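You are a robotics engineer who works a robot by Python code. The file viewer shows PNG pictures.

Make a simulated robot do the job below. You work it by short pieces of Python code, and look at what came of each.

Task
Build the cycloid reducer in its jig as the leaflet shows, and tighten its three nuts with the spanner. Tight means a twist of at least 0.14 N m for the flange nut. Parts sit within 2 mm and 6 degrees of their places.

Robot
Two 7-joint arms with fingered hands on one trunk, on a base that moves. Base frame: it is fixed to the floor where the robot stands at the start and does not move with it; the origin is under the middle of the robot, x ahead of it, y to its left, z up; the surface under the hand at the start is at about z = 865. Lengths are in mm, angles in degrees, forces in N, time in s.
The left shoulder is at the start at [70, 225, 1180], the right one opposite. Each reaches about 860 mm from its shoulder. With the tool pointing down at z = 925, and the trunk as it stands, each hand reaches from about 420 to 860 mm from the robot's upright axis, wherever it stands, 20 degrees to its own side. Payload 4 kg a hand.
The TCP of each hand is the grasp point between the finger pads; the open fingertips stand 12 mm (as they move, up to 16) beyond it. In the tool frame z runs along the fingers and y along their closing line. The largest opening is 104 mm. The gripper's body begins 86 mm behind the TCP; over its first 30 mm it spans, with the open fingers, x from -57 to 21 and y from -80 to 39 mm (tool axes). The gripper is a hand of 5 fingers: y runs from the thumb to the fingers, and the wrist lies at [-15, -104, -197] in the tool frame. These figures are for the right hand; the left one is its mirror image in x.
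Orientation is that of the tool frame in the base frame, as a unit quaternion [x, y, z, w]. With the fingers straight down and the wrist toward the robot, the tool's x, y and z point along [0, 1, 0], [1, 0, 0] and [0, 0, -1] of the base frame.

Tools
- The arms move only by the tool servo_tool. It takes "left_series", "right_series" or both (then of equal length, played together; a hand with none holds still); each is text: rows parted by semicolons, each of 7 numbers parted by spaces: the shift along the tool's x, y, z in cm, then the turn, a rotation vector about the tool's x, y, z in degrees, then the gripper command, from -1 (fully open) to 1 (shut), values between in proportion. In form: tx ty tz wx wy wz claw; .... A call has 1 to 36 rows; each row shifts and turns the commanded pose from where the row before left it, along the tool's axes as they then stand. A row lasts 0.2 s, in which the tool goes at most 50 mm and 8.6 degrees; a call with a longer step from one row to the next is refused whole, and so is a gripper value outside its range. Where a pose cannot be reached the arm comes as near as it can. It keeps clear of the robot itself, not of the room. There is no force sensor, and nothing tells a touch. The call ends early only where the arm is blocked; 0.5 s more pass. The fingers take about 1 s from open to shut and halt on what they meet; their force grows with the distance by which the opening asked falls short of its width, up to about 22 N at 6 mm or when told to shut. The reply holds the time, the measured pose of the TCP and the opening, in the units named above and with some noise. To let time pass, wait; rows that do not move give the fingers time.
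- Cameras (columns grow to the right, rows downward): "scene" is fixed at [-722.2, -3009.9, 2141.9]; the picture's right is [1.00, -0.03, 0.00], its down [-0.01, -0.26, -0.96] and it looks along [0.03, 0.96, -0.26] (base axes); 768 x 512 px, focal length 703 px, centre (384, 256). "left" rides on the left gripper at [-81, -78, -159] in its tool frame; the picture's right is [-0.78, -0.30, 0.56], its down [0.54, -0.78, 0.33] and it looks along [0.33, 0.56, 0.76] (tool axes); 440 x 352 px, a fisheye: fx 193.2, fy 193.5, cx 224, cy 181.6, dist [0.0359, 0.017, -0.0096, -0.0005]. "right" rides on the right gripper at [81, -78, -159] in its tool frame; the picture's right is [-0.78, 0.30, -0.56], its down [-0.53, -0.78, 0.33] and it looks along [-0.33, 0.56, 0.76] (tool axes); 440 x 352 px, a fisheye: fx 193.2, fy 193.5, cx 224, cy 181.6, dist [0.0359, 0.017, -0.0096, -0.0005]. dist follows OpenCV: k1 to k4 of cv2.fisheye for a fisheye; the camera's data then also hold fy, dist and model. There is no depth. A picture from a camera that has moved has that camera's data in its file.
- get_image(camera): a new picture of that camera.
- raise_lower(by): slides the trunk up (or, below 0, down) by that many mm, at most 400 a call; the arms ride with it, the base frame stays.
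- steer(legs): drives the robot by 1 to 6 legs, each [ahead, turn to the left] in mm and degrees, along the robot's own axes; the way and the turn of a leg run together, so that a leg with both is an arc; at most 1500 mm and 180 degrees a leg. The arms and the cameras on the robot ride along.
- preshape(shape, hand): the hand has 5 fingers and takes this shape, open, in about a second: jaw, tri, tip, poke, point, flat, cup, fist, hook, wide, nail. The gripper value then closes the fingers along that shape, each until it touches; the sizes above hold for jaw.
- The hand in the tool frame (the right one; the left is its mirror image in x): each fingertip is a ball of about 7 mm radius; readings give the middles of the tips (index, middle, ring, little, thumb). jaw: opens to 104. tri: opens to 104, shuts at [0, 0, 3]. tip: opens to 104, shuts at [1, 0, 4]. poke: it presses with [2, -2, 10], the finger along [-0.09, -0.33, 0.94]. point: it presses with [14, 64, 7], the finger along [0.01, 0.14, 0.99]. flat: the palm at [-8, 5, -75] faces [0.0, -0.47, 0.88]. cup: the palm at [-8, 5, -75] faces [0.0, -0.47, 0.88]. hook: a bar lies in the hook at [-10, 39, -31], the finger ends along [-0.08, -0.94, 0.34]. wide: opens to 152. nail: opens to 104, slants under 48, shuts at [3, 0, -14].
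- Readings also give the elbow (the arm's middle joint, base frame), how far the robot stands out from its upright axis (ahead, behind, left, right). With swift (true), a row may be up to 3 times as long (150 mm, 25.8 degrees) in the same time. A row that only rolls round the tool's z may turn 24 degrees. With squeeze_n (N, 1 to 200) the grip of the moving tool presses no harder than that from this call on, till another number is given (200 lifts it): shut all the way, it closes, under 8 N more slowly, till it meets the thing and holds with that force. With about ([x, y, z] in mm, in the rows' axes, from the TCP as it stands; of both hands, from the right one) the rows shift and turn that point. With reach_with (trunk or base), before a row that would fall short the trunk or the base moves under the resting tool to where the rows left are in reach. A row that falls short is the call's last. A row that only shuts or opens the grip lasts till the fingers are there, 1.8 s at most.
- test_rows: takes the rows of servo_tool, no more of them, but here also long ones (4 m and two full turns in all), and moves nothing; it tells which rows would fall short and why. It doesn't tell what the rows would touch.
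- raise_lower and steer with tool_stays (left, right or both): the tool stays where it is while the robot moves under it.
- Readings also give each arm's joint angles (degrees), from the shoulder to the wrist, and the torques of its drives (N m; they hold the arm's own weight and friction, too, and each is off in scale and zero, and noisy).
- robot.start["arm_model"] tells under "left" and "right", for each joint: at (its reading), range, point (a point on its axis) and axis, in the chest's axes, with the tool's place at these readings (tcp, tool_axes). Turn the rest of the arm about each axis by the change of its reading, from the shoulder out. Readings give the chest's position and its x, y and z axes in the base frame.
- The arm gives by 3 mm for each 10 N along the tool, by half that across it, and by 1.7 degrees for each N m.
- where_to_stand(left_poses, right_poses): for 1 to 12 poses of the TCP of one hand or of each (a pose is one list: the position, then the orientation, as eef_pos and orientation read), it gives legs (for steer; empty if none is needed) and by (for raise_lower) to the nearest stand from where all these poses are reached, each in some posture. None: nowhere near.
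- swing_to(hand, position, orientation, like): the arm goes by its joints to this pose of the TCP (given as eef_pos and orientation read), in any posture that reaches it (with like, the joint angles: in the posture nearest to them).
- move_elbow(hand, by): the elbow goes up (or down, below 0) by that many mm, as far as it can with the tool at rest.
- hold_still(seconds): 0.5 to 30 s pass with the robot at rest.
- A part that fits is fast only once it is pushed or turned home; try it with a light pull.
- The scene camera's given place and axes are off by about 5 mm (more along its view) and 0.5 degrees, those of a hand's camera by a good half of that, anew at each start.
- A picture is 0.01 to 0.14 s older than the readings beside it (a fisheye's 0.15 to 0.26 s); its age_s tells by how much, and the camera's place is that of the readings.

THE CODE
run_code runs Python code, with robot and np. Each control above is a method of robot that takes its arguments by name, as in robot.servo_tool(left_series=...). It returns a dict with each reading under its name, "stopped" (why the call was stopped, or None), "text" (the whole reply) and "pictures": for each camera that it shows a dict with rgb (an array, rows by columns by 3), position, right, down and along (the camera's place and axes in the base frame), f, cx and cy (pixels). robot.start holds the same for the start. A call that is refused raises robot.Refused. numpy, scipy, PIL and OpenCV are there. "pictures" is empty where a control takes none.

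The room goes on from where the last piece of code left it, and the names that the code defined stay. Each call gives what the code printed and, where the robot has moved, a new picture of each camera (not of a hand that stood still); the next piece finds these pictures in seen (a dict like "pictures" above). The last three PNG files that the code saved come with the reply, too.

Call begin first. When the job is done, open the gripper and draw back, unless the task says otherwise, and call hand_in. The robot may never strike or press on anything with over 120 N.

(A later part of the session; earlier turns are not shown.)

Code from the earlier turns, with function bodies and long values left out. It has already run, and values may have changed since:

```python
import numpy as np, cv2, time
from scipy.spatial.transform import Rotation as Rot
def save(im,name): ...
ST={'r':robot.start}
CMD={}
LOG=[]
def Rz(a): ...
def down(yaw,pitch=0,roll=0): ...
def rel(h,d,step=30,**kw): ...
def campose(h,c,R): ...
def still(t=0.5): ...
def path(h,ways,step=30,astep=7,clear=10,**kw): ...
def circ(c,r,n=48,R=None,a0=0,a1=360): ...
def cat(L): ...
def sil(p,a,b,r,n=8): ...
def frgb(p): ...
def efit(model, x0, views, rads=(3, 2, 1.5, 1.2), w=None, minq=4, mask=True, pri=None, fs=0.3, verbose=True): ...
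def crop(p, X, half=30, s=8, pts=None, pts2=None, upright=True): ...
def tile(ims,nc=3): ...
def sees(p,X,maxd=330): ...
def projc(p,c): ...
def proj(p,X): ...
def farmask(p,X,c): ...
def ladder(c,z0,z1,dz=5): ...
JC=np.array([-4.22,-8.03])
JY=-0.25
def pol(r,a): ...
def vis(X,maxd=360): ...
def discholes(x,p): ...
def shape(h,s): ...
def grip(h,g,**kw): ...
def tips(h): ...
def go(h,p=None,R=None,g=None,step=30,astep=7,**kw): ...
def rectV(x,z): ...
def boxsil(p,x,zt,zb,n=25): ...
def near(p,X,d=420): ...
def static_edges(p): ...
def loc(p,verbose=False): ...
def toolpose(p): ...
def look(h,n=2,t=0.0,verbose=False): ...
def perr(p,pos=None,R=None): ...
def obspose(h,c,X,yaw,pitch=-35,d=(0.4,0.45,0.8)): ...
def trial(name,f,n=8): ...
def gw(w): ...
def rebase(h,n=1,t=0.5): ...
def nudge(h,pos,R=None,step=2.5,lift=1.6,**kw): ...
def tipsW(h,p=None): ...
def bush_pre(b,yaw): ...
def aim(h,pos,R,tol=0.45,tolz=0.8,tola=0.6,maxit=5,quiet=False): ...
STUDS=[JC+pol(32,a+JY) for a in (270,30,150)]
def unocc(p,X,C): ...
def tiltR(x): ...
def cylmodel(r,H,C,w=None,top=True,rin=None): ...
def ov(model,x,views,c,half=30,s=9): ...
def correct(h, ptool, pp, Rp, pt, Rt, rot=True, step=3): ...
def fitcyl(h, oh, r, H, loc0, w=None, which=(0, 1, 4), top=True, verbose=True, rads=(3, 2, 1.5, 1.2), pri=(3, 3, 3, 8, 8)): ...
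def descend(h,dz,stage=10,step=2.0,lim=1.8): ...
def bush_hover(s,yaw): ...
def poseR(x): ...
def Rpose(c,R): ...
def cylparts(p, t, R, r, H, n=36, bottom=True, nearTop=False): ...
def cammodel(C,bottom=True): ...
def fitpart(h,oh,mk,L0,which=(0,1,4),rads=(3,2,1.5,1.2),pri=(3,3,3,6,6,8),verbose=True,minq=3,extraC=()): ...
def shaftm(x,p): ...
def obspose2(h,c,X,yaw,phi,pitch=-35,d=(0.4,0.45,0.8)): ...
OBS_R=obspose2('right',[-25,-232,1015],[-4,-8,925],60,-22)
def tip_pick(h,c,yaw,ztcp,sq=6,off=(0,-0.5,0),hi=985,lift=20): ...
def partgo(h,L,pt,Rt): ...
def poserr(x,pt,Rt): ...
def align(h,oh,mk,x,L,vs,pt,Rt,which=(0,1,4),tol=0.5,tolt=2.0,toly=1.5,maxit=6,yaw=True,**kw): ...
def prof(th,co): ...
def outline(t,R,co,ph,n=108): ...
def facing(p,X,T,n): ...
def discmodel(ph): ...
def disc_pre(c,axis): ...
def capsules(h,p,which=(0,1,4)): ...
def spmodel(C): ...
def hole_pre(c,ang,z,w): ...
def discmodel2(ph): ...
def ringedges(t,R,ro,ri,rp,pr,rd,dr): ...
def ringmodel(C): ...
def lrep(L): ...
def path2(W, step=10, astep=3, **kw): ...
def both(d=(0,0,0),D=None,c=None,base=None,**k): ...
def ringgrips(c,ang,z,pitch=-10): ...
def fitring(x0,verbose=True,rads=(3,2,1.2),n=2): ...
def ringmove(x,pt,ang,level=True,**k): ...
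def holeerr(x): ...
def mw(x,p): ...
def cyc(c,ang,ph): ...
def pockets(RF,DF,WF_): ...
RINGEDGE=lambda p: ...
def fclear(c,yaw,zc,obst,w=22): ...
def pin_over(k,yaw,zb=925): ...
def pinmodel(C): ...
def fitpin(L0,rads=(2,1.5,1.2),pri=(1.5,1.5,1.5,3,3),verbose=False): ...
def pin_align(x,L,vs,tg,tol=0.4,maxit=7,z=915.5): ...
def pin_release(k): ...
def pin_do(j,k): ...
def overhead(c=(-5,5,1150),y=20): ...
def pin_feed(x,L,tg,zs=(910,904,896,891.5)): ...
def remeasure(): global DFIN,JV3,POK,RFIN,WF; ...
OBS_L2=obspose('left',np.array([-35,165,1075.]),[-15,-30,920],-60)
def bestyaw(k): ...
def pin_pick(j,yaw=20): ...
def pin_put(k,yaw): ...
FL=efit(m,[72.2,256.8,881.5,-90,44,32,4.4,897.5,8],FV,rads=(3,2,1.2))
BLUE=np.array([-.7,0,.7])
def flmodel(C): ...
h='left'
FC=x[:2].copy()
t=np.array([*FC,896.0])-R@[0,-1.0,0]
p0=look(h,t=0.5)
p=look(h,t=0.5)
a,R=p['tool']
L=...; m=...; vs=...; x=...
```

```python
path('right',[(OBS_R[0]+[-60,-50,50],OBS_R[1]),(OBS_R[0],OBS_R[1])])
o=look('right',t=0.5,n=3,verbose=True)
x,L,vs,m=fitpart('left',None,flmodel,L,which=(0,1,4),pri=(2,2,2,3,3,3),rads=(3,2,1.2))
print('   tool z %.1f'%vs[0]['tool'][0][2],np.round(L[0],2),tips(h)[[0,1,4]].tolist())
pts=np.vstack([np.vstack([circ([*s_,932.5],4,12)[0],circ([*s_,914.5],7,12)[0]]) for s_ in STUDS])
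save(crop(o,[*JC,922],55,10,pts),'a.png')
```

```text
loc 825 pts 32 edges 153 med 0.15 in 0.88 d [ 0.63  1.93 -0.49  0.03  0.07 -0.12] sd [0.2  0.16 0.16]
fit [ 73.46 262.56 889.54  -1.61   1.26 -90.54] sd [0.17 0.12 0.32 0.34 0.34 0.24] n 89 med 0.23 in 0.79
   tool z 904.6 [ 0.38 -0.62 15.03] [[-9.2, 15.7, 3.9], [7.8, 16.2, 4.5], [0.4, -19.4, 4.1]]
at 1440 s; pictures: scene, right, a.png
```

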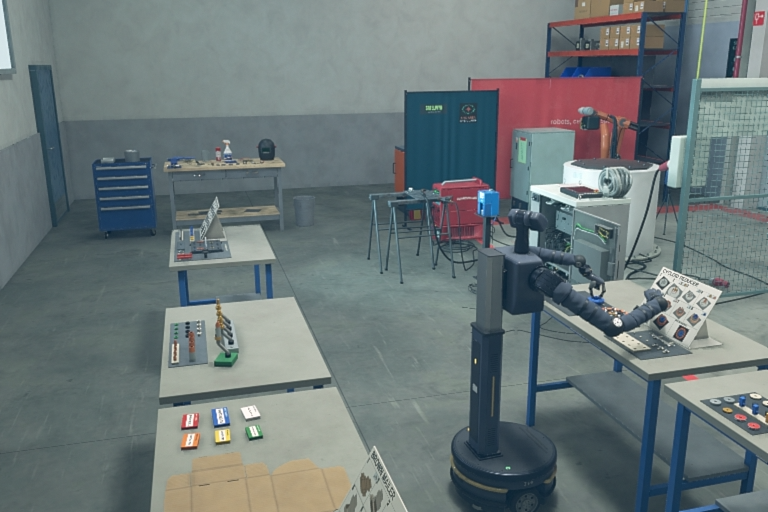

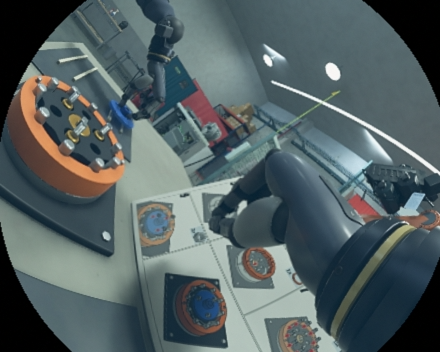

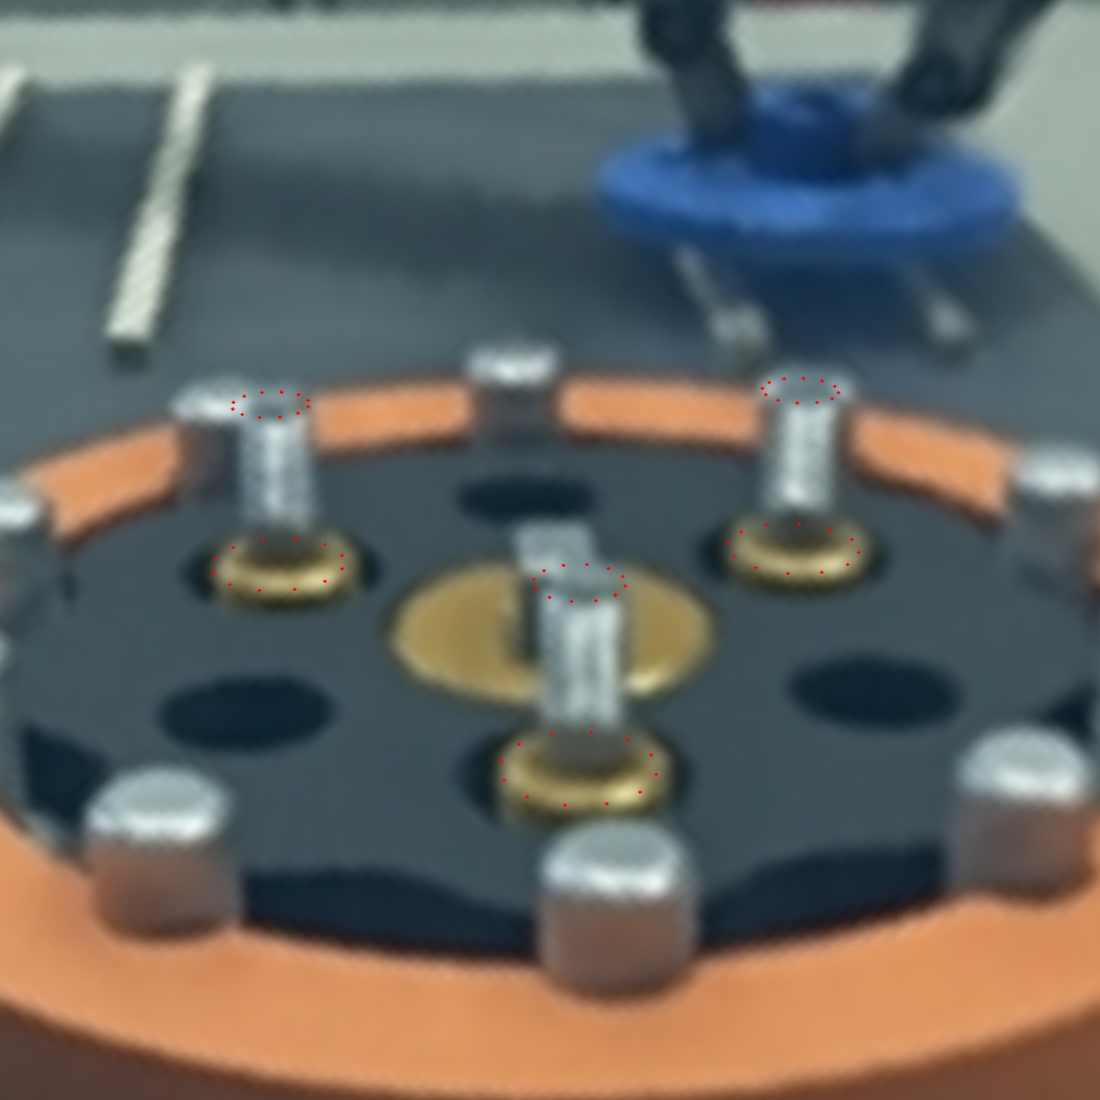

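```python
for i in range(4):
    still(2.0)
    x,L,vs,m=fitpart('left',None,flmodel,L,which=(0,1,4),pri=(2,2,2,3,3,3),rads=(3,2,1.2),verbose=False)
    print(np.round(x,2),np.round(L[0],2),tips(h)[[0,1,4]].tolist(),ST['r']['time_s'])
```

```text
[ 73.41 262.51 889.34  -2.33   0.72 -90.05] [ 0.4  -0.62 15.3 ] [[-9.2, 15.7, 3.9], [7.8, 16.2, 4.5], [0.4, -19.4, 4.1]] 1442.8
[ 73.72 262.25 888.58  -1.88   1.52 -84.35] [ 0.22 -0.25 16.07] [[-8.9, 15.4, 5.7], [8.4, 16.3, 3.4], [-1.4, -18.2, 3.1]] 1445.3
[ 73.45 262.85 889.34  -1.25   2.64 -87.69] [ 0.75 -0.67 15.27] [[-8.9, 15.4, 5.7], [8.5, 15.2, 4.8], [0.9, -18.5, 3.0]] 1447.9
[ 73.18 263.01 889.79  -0.91   2.91 -89.1 ] [ 0.83 -0.95 14.83] [[-8.9, 15.4, 5.7], [8.5, 15.2, 4.8], [0.1, -19.8, 3.5]] 1450.4
at 1450 s; pictures: scene
```

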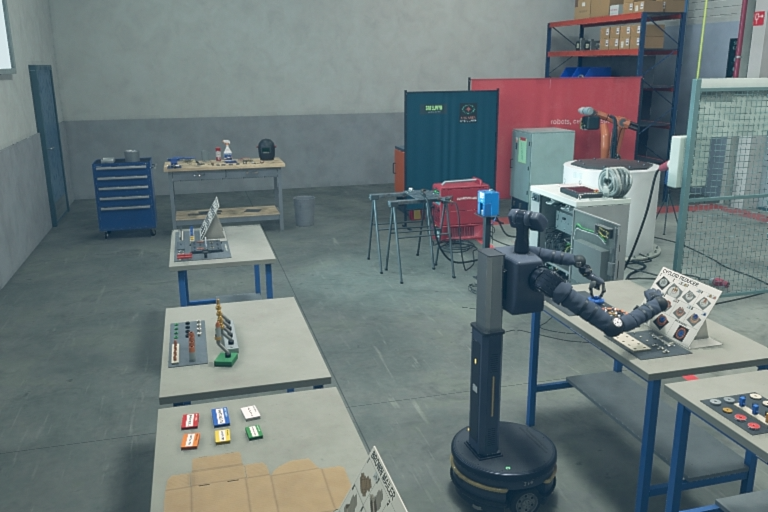

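```python
rel(h,[0,0,-4.5],step=2)
grip(h,1,squeeze_n=7)
for i in range(6):
    still(1.5)
    x,L,vs,m=fitpart('left',None,flmodel,L,which=(0,1,4),pri=(2,2,2,3,3,3),rads=(3,2,1.2),verbose=False)
    print(np.round(x,2),np.round(L[0],2),tips(h)[[0,1,4]].tolist(),ST['r']['time_s'])
```

```text
[ 71.91 263.54 885.39  -4.66   2.39 -86.45] [ 0.11 -1.24 15.51] [[-9.6, 15.1, 3.6], [9.1, 16.1, 4.7], [0.0, -20.4, 2.9]] 1453.8
[ 72.32 263.87 886.19  -2.98   2.77 -88.51] [ 0.52 -0.93 14.72] [[-9.6, 15.1, 3.6], [9.1, 16.1, 4.7], [0.0, -20.2, 3.6]] 1455.8
[ 72.02 263.83 885.27  -2.67   2.31 -86.7 ] [ 0.42 -1.21 15.62] [[-9.6, 15.1, 3.6], [9.1, 16.1, 4.7], [0.0, -20.2, 3.6]] 1457.8
[ 71.9  263.81 885.44  -2.8    2.2  -86.76] [ 0.37 -1.33 15.48] [[-9.6, 15.1, 3.6], [9.1, 16.1, 4.7], [0.0, -20.2, 3.6]] 1459.8
[ 71.94 263.76 885.49  -2.54   2.42 -86.68] [ 0.34 -1.27 15.42] [[-9.6, 15.1, 3.6], [9.1, 16.1, 4.7], [0.0, -20.2, 3.6]] 1461.8
[ 72.06 263.85 885.31  -2.66   2.2  -86.79] [ 0.45 -1.18 15.61] [[-9.6, 15.1, 3.6], [9.1, 16.1, 4.7], [0.0, -20.2, 3.6]] 1463.8
at 1464 s; pictures: scene, left
```

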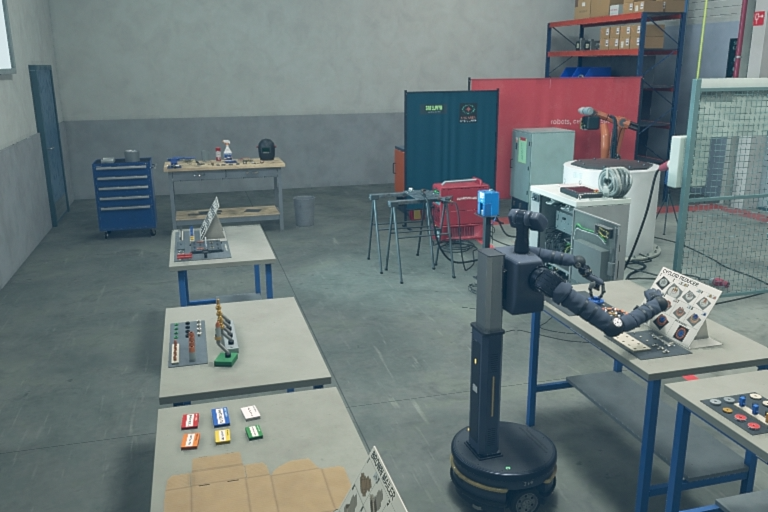

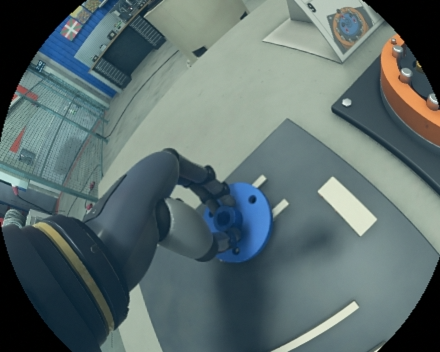

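```python
Rt=Rz(-90+JY)
pt=np.array([x[0],x[1],958.]); pp,RR=partgo(h,L,pt,Rt)
rel(h,[0,0,15],step=4); go(h,pp,RR,step=8,astep=2)
x,L,vs,m=fitpart('left',None,flmodel,L,which=(0,1,4),pri=(2,2,2,3,3,3),rads=(3,2,1.2)); print(np.round(L[0],2),tips(h)[[0,1,4]].tolist())
pt=np.array([*JC,956.]); pp,RR=partgo(h,L,pt,Rt)
go(h,pp,RR,step=12,astep=2)
x,L,vs,m=fitpart('left','right',flmodel,L,which=(0,1,4),pri=(2,2,2,3,3,3),rads=(3,2,1.2)); print(np.round(L[0],2),tips(h)[[0,1,4]].tolist())
save(tile(ov(m,x,vs,x[:3]-[0,0,8],55,6),2),'a.png')
```

```text
fit [ 72.28 262.24 957.12  -1.01   1.01 -91.31] sd [0.16 0.11 0.27 0.31 0.3  0.26] n 87 med 0.15 in 0.86
[ 0.62 -1.32 15.89] [[-9.6, 15.1, 3.6], [9.1, 16.1, 4.7], [0.0, -20.2, 3.6]]
fit [ -6.07  -8.28 956.22  -0.45  -0.84 -89.3 ] sd [0.07 0.09 0.06 0.1  0.11 0.19] n 187 med 0.21 in 0.76
[ 0.02 -1.37 15.22] [[-9.6, 15.1, 3.6], [9.1, 16.1, 4.7], [0.0, -20.2, 3.6]]
at 1474 s; pictures: scene, left, a.png
```

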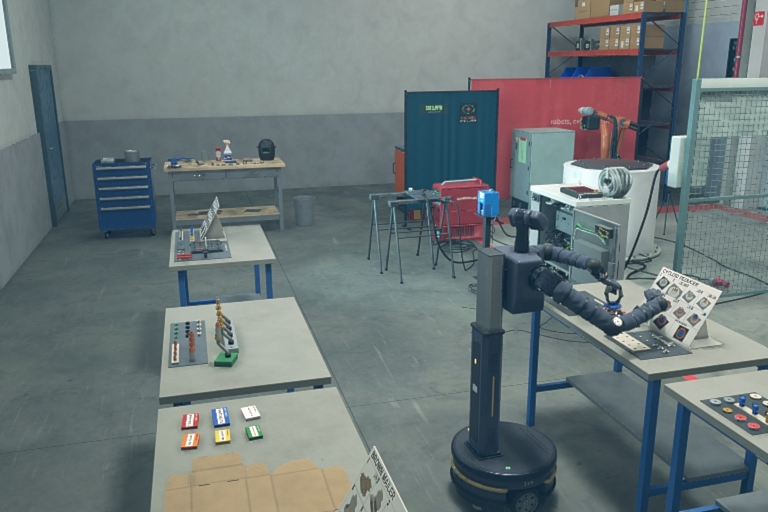

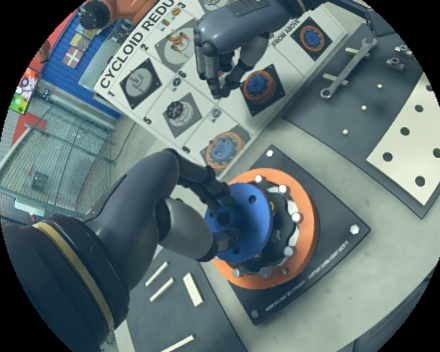

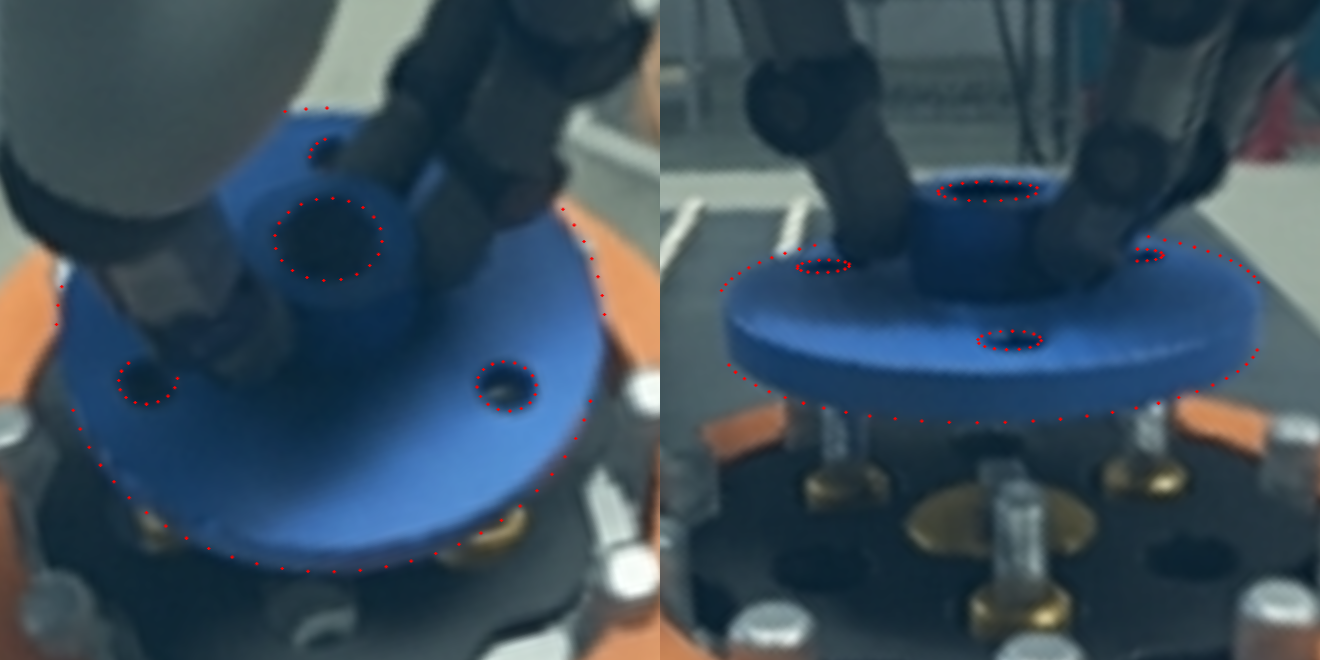

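```python
pt=np.array([*JC,943.6])
x,L,vs,m,ok=align('left','right',flmodel,x,L,vs,pt,Rt,which=(0,1,4),tol=0.35,tolt=0.9,toly=0.6,maxit=8,pri=(2,2,2,3,3,3),rads=(3,2,1.2))
print(ok,np.round(x,2))
save(tile(ov(m,x,vs,x[:3]-[0,0,8],55,6),2),'a.png')
```

```text
align [0.23 1.7  1.03] [0.1 0.4 0.3] L [ 0.  -1.4 15.3] in 0.74
  align [-0.11 -0.39 -0.34] [0.  0.5 0.5] L [ 0.  -1.3 15.3] in 0.73
  align [ 0.38 -0.04 -0.74] [-0.1 -0.3  0.3] L [ 0.1 -1.7 15.5] in 0.72
  align [0.52 0.14 0.13] [-0.2 -0.5  0.3] L [ 0.1 -1.7 15.5] in 0.72
  align [-0.62 -0.33 -0.11] [-0.3 -0.5  0.4] L [-0.  -1.7 15.5] in 0.77
  align [-0.55  0.29 -0.61] [-0.3 -0.5  0.5] L [-0.1 -1.8 15.4] in 0.71
  align [ 0.59 -0.71  0.55] [-0.2 -0.6  0.5] L [ 0.1 -1.7 15.6] in 0.75
  align [-0.1   0.64 -0.88] [-0.4 -0.5  0.6] L [-0.  -1.8 15.5] in 0.70
False [ -4.32  -7.39 942.72  -0.36  -0.46 -89.66]
at 1485 s; pictures: scene, left, a.png
```

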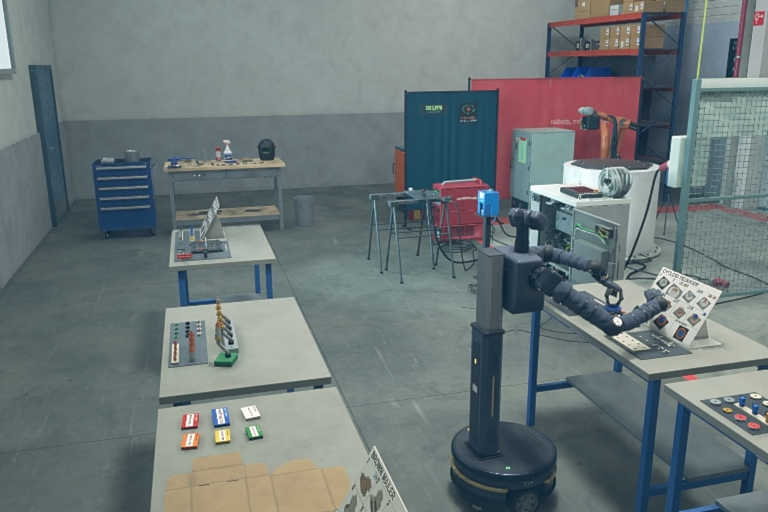

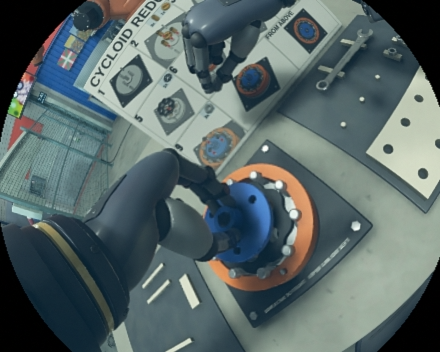

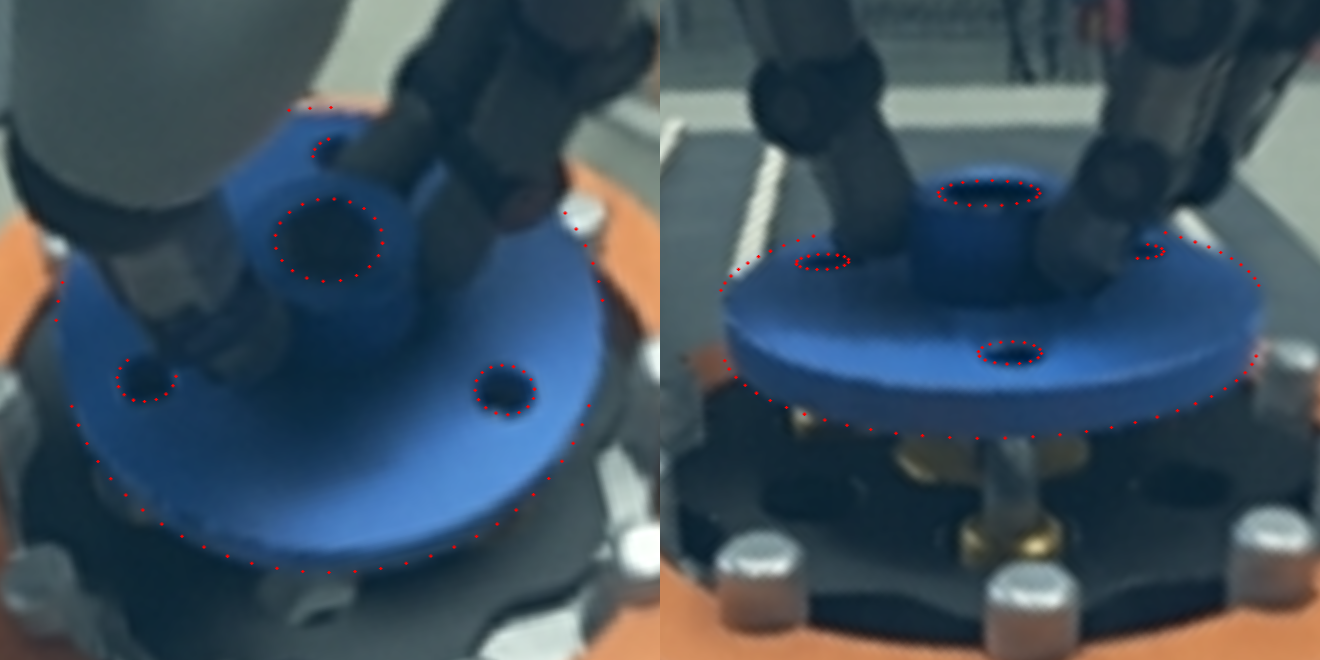

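```python
def flstep(z):
    global x,L,vs,m
    L0=L
    correct('left',vs[0]['tool'],x[:3],poseR(x),[*JC,z],Rt,rot=False,step=1.5)
    x,L,vs,m=fitpart('left','right',flmodel,L,which=(0,1,4),verbose=False,pri=(2,2,2,3,3,3),rads=(3,2,1.2)); e,a=poserr(x,[*JC,z],Rt)
    da=np.degrees(Rot.from_matrix(L[1]@L0[1].T).magnitude())
    print('z %.1f'%x[2],np.round(e,2),np.round(a,1),'L',np.round(L[0],1),'da %.1f'%da,tips(h)[[0,1,4]].tolist())
    return da<1.3 and e[2]<1.6
for z in (941.5,938.5,935.5):
    if not flstep(z): break
save(tile(ov(m,x,vs,x[:3]-[0,0,8],55,6),2),'a.png')
```

```text
z 942.1 [ 0.45 -0.11  0.58] [-0.3 -0.4  0.7] L [-0.  -1.8 15.5] da 0.1 [[-10.3, 13.9, 4.7], [9.1, 16.1, 4.7], [0.0, -20.2, 3.6]]
z 939.0 [-0.55  0.12  0.48] [-0.3 -0.5  0.7] L [-0.  -1.8 15.5] da 0.2 [[-10.3, 13.9, 4.7], [9.1, 16.1, 4.7], [0.0, -20.2, 3.6]]
z 934.9 [ 0.87 -0.21 -0.58] [ 0.8 -0.7 -0. ] L [ 1.2 -1.4 15.7] da 1.3 [[-7.5, 15.5, 3.9], [9.1, 16.1, 4.7], [0.0, -20.2, 3.6]]
at 1489 s; pictures: scene, left, a.png
```

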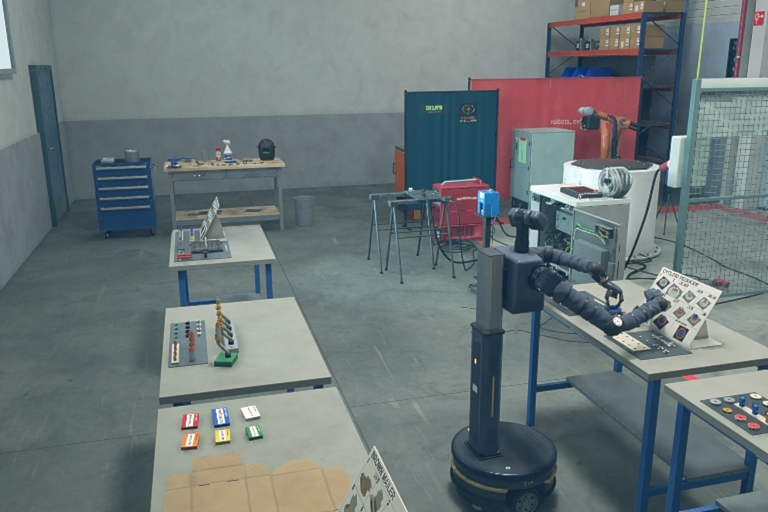

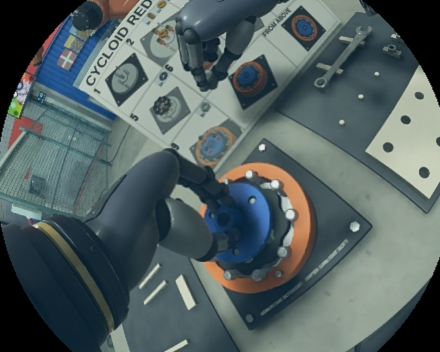

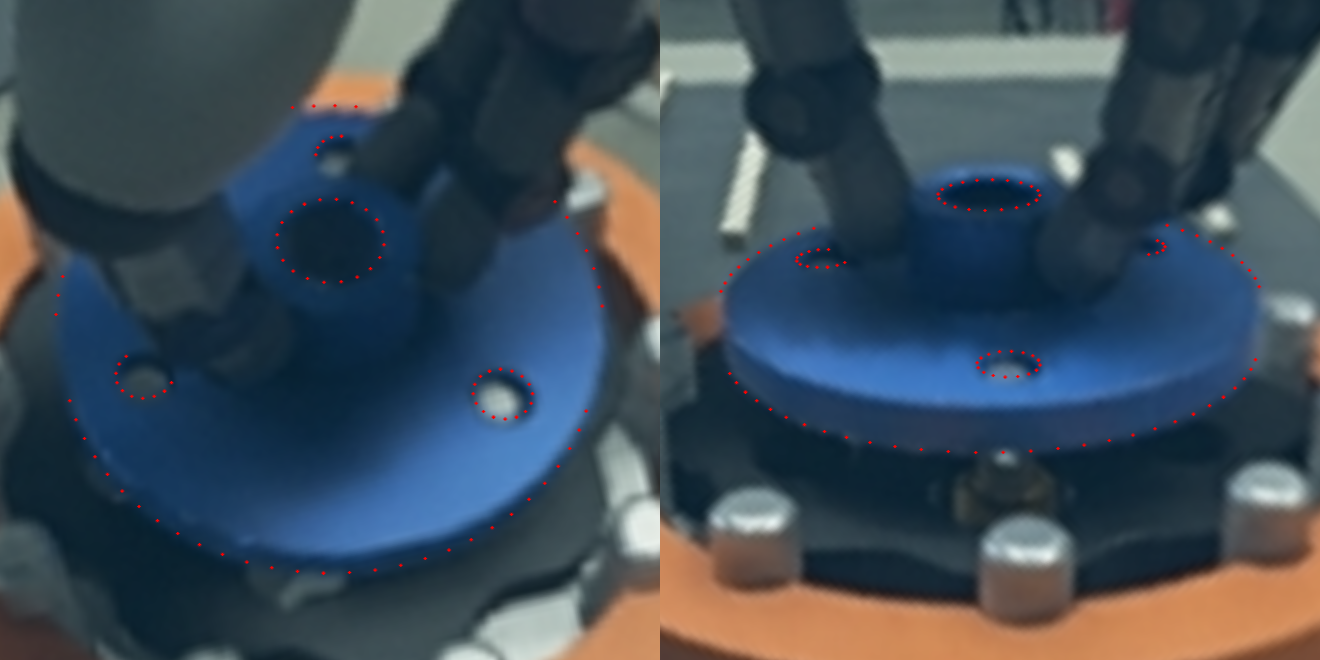

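```python
for z in (931.5,928,925.2):
    if not flstep(z): break
TW=tipsW('left',vs[0])[[0,1,4]]
for t_ in TW: print(np.round(t_,1),[round(float(np.hypot(max(0,np.linalg.norm(t_[:2]-s_)-4),max(0,t_[2]-932.5))),1) for s_ in np.array(STUDS)])
save(tile(ov(m,x,vs,x[:3]-[0,0,8],55,6),2),'a.png')
```

```text
z 931.8 [-0.11  0.95  0.25] [-0.5  0.1  1.2] L [ 1.  -1.4 15.6] da 1.9 [[-7.5, 15.5, 3.9], [9.1, 16.1, 4.7], [0.0, -20.2, 3.6]]
[  9.  -20.8 943.1] [22.1, 30.1, 47.3]
[ 14.3  -5.1 943.6] [37.3, 16.3, 45.4]
[-23.1  -3.5 943.2] [38.6, 45.3, 15.0]
at 1490 s; pictures: scene, left, a.png
```

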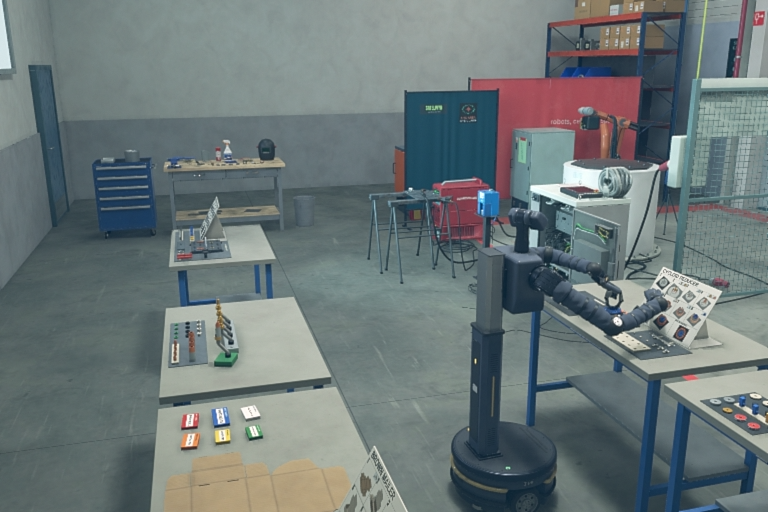

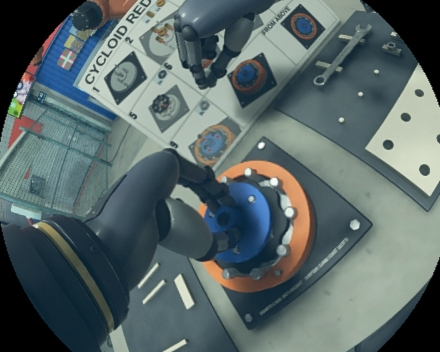

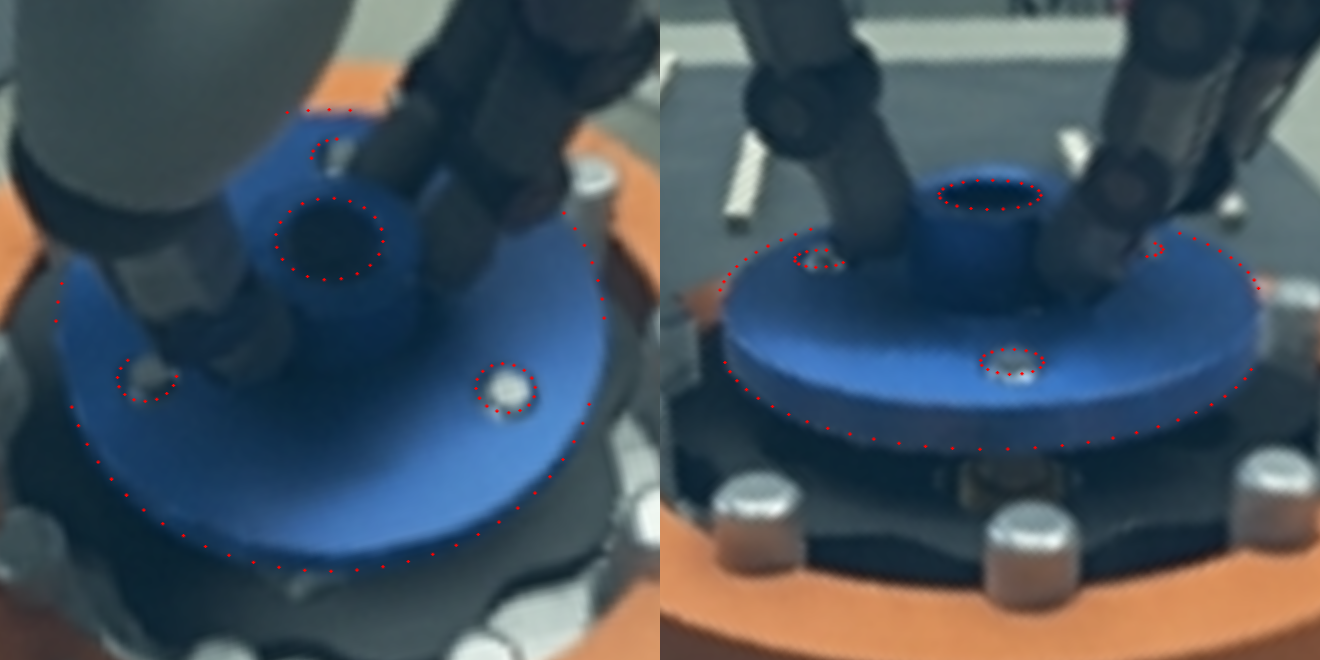

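```python
ok=descend('left',7,stage=3.5,step=1.5)
x,L,vs,m=fitpart('left','right',flmodel,L,which=(0,1,4),verbose=True,pri=(2,2,2,3,3,3),rads=(3,2,1.2)); print(np.round(L[0],1))
TW=tipsW('left',vs[0])[[0,1,4]]
for t_ in TW: print(np.round(t_,1),[round(float(np.hypot(max(0,np.linalg.norm(t_[:2]-s_)-4),max(0,t_[2]-932.5))),1) for s_ in np.array(STUDS)])
im1=ov(m,x,vs,x[:3]-[0,0,8],55,6)
if ok and x[2]<927:
    grip('left',gw(28)); still(); print(tips('left')[[0,1,4]].tolist())
    rel('left',[0,0,12],step=3); grip('left',gw(40)); rel('left',[0,0,30],step=10)
    p=look('left',t=0.5); o=look('right'); m=flmodel(capsules('left',p)); x=efit(m,[*JC,922.5,0,0,-90.25],[p,o],mask=False,pri=(2,2,2,3,3,3))
    im1+=ov(m,x,[p,o],x[:3],55,6)
save(tile(im1,2),'a.png')
```

```text
down z 943.4 [-0.3  0.3 -0.4] [ 0. -0. -0.] 19.3
  down z 940.2 [ 0.4  0.3 -0.1] [ 0. -0.  0.] 19.3
fit [ -4.05  -7.21 924.48  -1.55   0.4  -88.19] sd [0.08 0.1  0.09 0.16 0.15 0.34] n 149 med 0.24 in 0.74
[ 0.5 -1.4 15.9]
[  9.4 -20.5 936.2] [20.2, 27.9, 46.3]
[ 14.7  -4.8 936.6] [36.3, 12.1, 44.5]
[-22.7  -3.2 936.3] [37.4, 43.7, 11.2]
[[-9.0, 21.0, 5.1], [8.5, 20.8, 3.8], [-0.4, -22.9, 2.8]]
fit [ -3.28  -6.94 923.45  -1.27   0.38 -92.67] sd [0.07 0.09 0.08 0.13 0.13 0.27] n 192 med 0.22 in 0.76
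at 1499 s; pictures: scene, left, a.png
```

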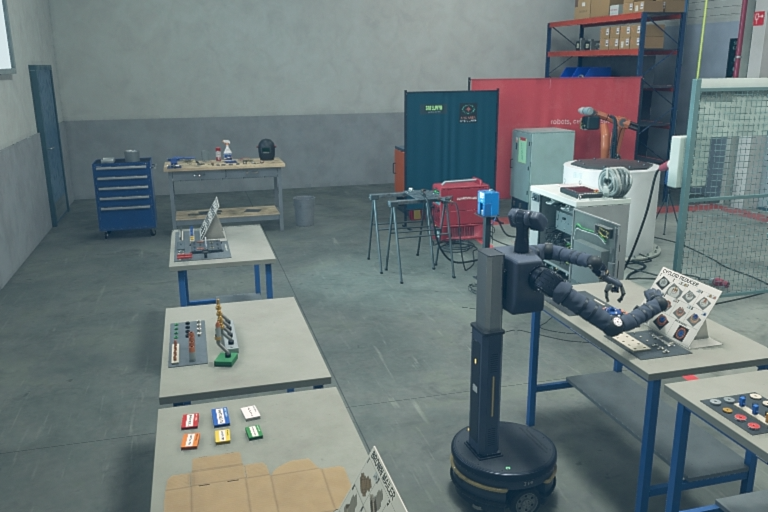

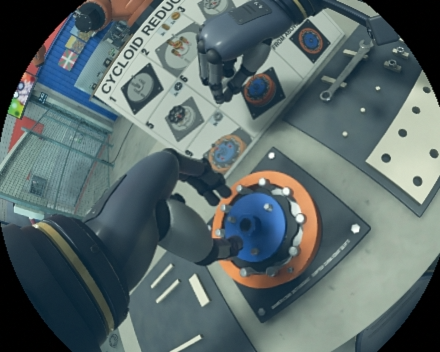

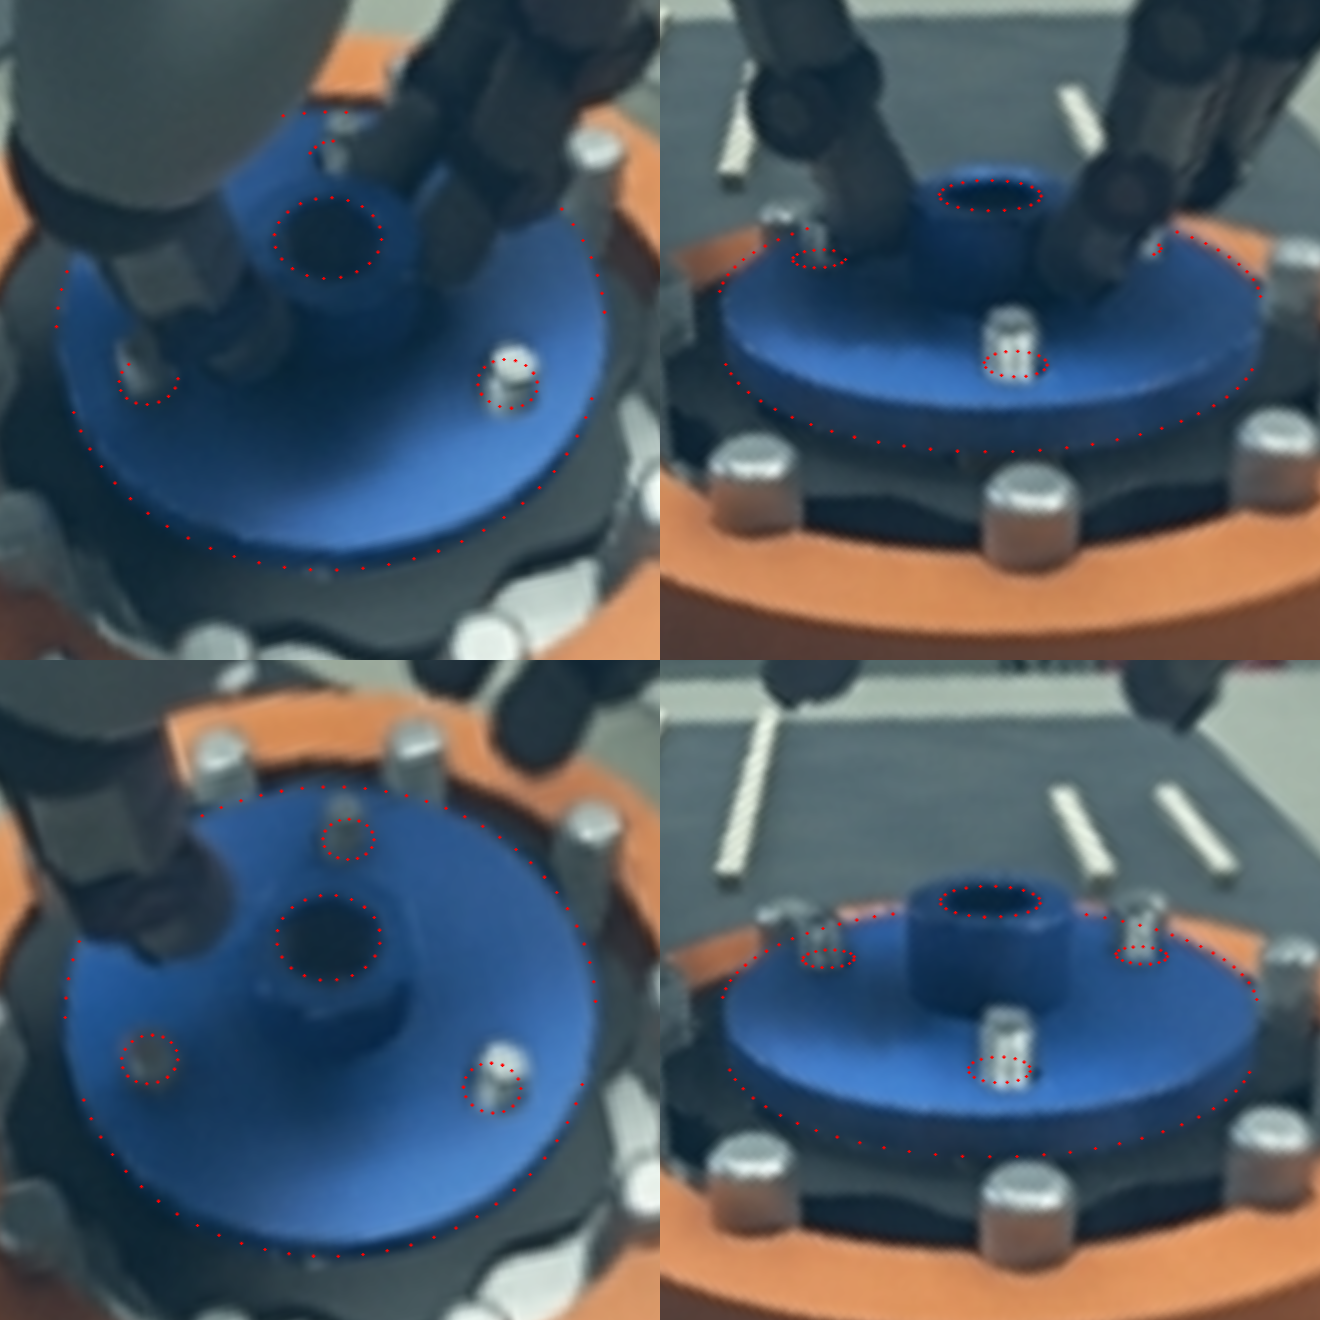

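```python
FV=[p,o]
grip('left',1); shape('left','tip'); grip('left',1)
pp,RR=campose('left',[-5,-5,1150],down(-13)); print(pp)
go('left',pp,RR); FV.append(look('left',t=0.5,n=3))
path('left',[(OBS_L2[0]+[-40,40,50],OBS_L2[1]),(OBS_L2[0],OBS_L2[1])]); FV.append(look('left',t=0.5,n=3))
def flmodel2(x,p):
    R=poseR(np.r_[x[:5],0]); t=np.array(x[:3]); n=R[:,2]
    v=p['position']-t; v=v-(v@n)*n; d=np.linalg.norm(v); v/=d
    X3,T3=circ(t,x[5],72,R); X2,T2=circ(t-8*n,x[5],72,R)
    L=[(X3,T3),(X2,T2)]; U=[((X3-t)@v<0.1*44)|(d<44),((X2-t)@v>0.3*44)&(d>80)]; W=[np.tile(BLUE,(72,1)),np.tile(BLUE,(72,1))]
    L.append(circ(t+15.5*n,x[6],20,R)); U.append(np.ones(20,bool)); W.append(np.tile([0,-.4,-.6],(20,1)))
    X,T=cat(L); U=np.concatenate(U)
    hub=[(t+2*n,t+12*n,14.5)]+[(np.r_[s_,923],np.r_[s_,931],5) for s_ in STUDS]; u2=unocc(p,X,hub); u2[-20:]=True
    return X,T,np.vstack(W),U&u2
xf=efit(flmodel2,[*JC,922.5,0,0,44,8.17],FV,pri=(2,2,2,3,3,1,1))
save(tile(ov(flmodel2,xf,FV,xf[:3],55,6),2),'a.png')
```

```text
[ 89.222  56.378 991.   ]
fit [ -3.82  -7.37 923.99  -0.44   0.63  43.96   8.22] sd [0.05 0.05 0.06 0.12 0.13 0.04 0.07] n 272 med 0.18 in 0.81
at 1511 s; pictures: scene, left, a.png
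```

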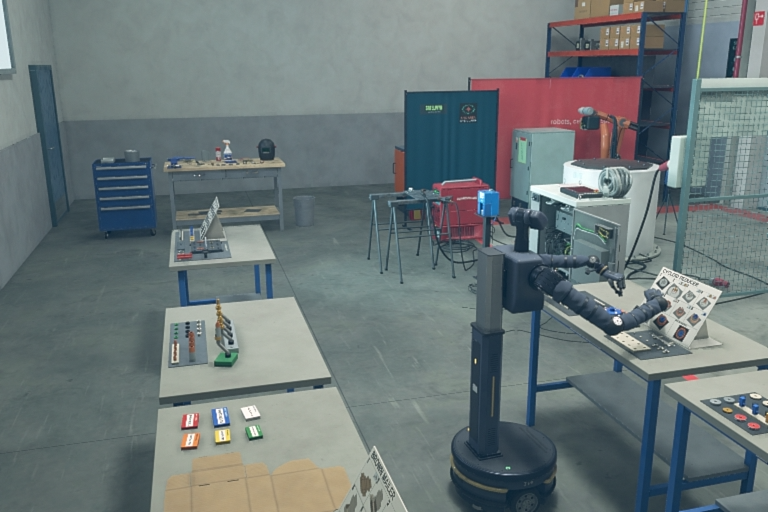

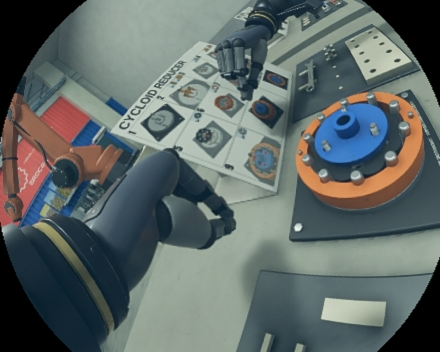

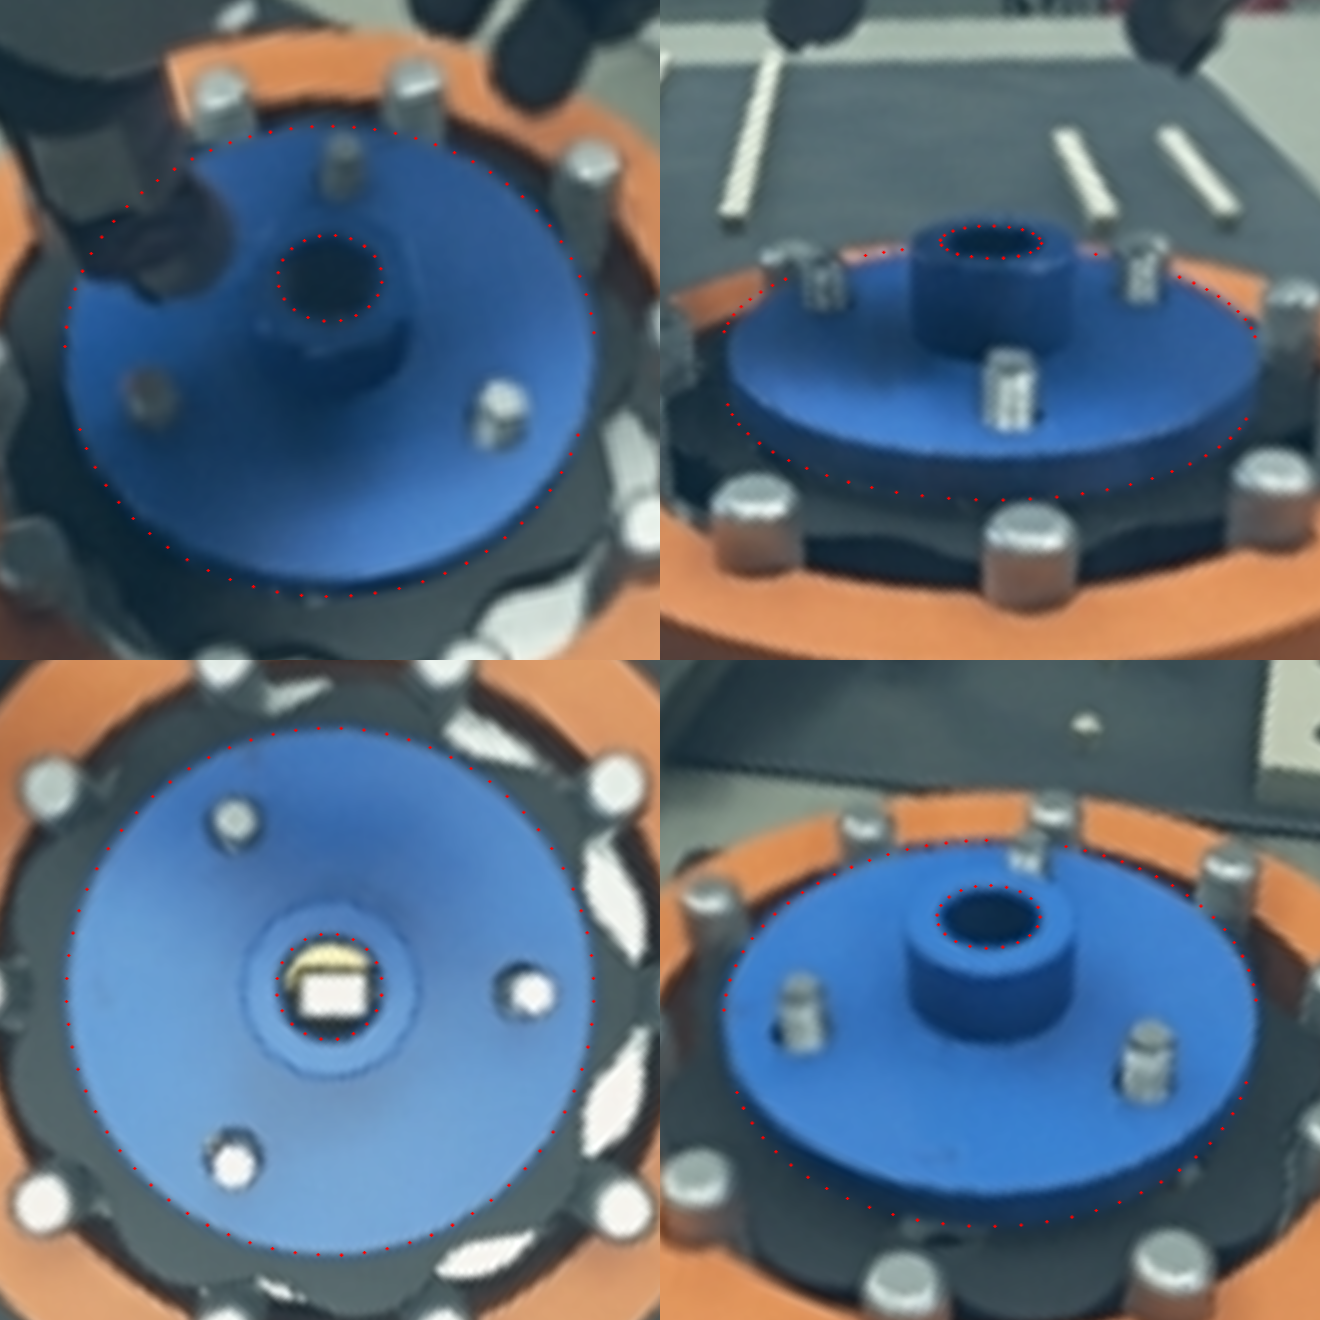

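```python
c=np.r_[STUDS[0],915]
cand=[]
for i,p_ in enumerate(LOG[:140]):
    if p_.get('cam') in('left','right') and sees(p_,c,300):
        v=p_['position']-c; cand.append((i,round(float(np.linalg.norm(v))),round(float(np.degrees(np.arcsin(v[2]/np.linalg.norm(v)))))))
print(cand)
sel=sorted(cand,key=lambda t:t[1]/np.cos(np.radians(t[2])))[:6]; print(sel)
ims=[]
for i,_,_ in sel:
    p_=LOG[i]; pts=np.vstack([sil(p_,np.r_[STUDS[0],z-.01],np.r_[STUDS[0],z+.01],7,1)[0] for z in (916,924,932.5)])
    ims.append(crop(p_,c,22,10,pts))
save(tile(ims,3),'a.png')
```

```text
[(26, 253, 56), (27, 238, 52), (28, 223, 79), (29, 225, 75), (30, 242, 69), (31, 242, 44), (43, 242, 64), (44, 216, 83), (45, 265, 59), (46, 224, 48), (49, 280, 57), (51, 280, 57), (53, 280, 57), (55, 280, 57), (56, 264, 24), (57, 256, 64), (58, 256, 64), (59, 256, 64), (60, 256, 64), (61, 256, 64), (62, 256, 64), (63, 257, 64), (64, 256, 64), (65, 256, 64), (66, 256, 64), (67, 255, 64), (68, 253, 64), (69, 253, 64), (70, 250, 64), (71, 250, 64), (72, 247, 63), (73, 246, 63), (74, 239, 62), (75, 239, 62), (76, 232, 62), (77, 231, 62), (78, 255, 64), (79, 255, 64), (80, 255, 64), (81, 255, 64), (82, 256, 64), (83, 257, 64), (84, 257, 64), (85, 257, 64), (86, 257, 64), (87, 257, 64), (88, 257, 64), (89, 257, 64), (90, 233, 62), (91, 232, 62), (92, 257, 64), (93, 258, 64), (94, 264, 24), (95, 255, 64), (96, 257, 64), (97, 255, 64), (98, 257, 64), (99, 254, 64), (100, 257, 64), (101, 255, 64), (102, 257, 64), (103, 256, 64), (104, 257, 64), (105, 239, 62), (106, 258, 64), (107, 240, 62), (108, 257, 64), (109, 239, 62), (110, 257, 64), (111, 239, 62), (112, 257, 64), (113, 240, 62), (114, 257, 64), (115, 238, 63), (116, 256, 64), (117, 238, 62), (118, 257, 64), (119, 238, 62), (120, 257, 64), (121, 240, 62), (122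, 257, 64), (123, 240, 62), (124, 258, 64), (125, 239, 62), (126, 257, 64), (127, 239, 62), (128, 257, 64), (129, 238, 62), (130, 257, 64), (131, 240, 62), (132, 257, 64), (133, 238, 62), (134, 257, 64), (135, 238, 62), (136, 256, 64), (137, 239, 62), (138, 256, 64), (139, 238, 62)]
[(56, 264, 24), (94, 264, 24), (46, 224, 48), (31, 242, 44), (27, 238, 52), (26, 253, 56)]
at 1511 s; pictures: a.png
```

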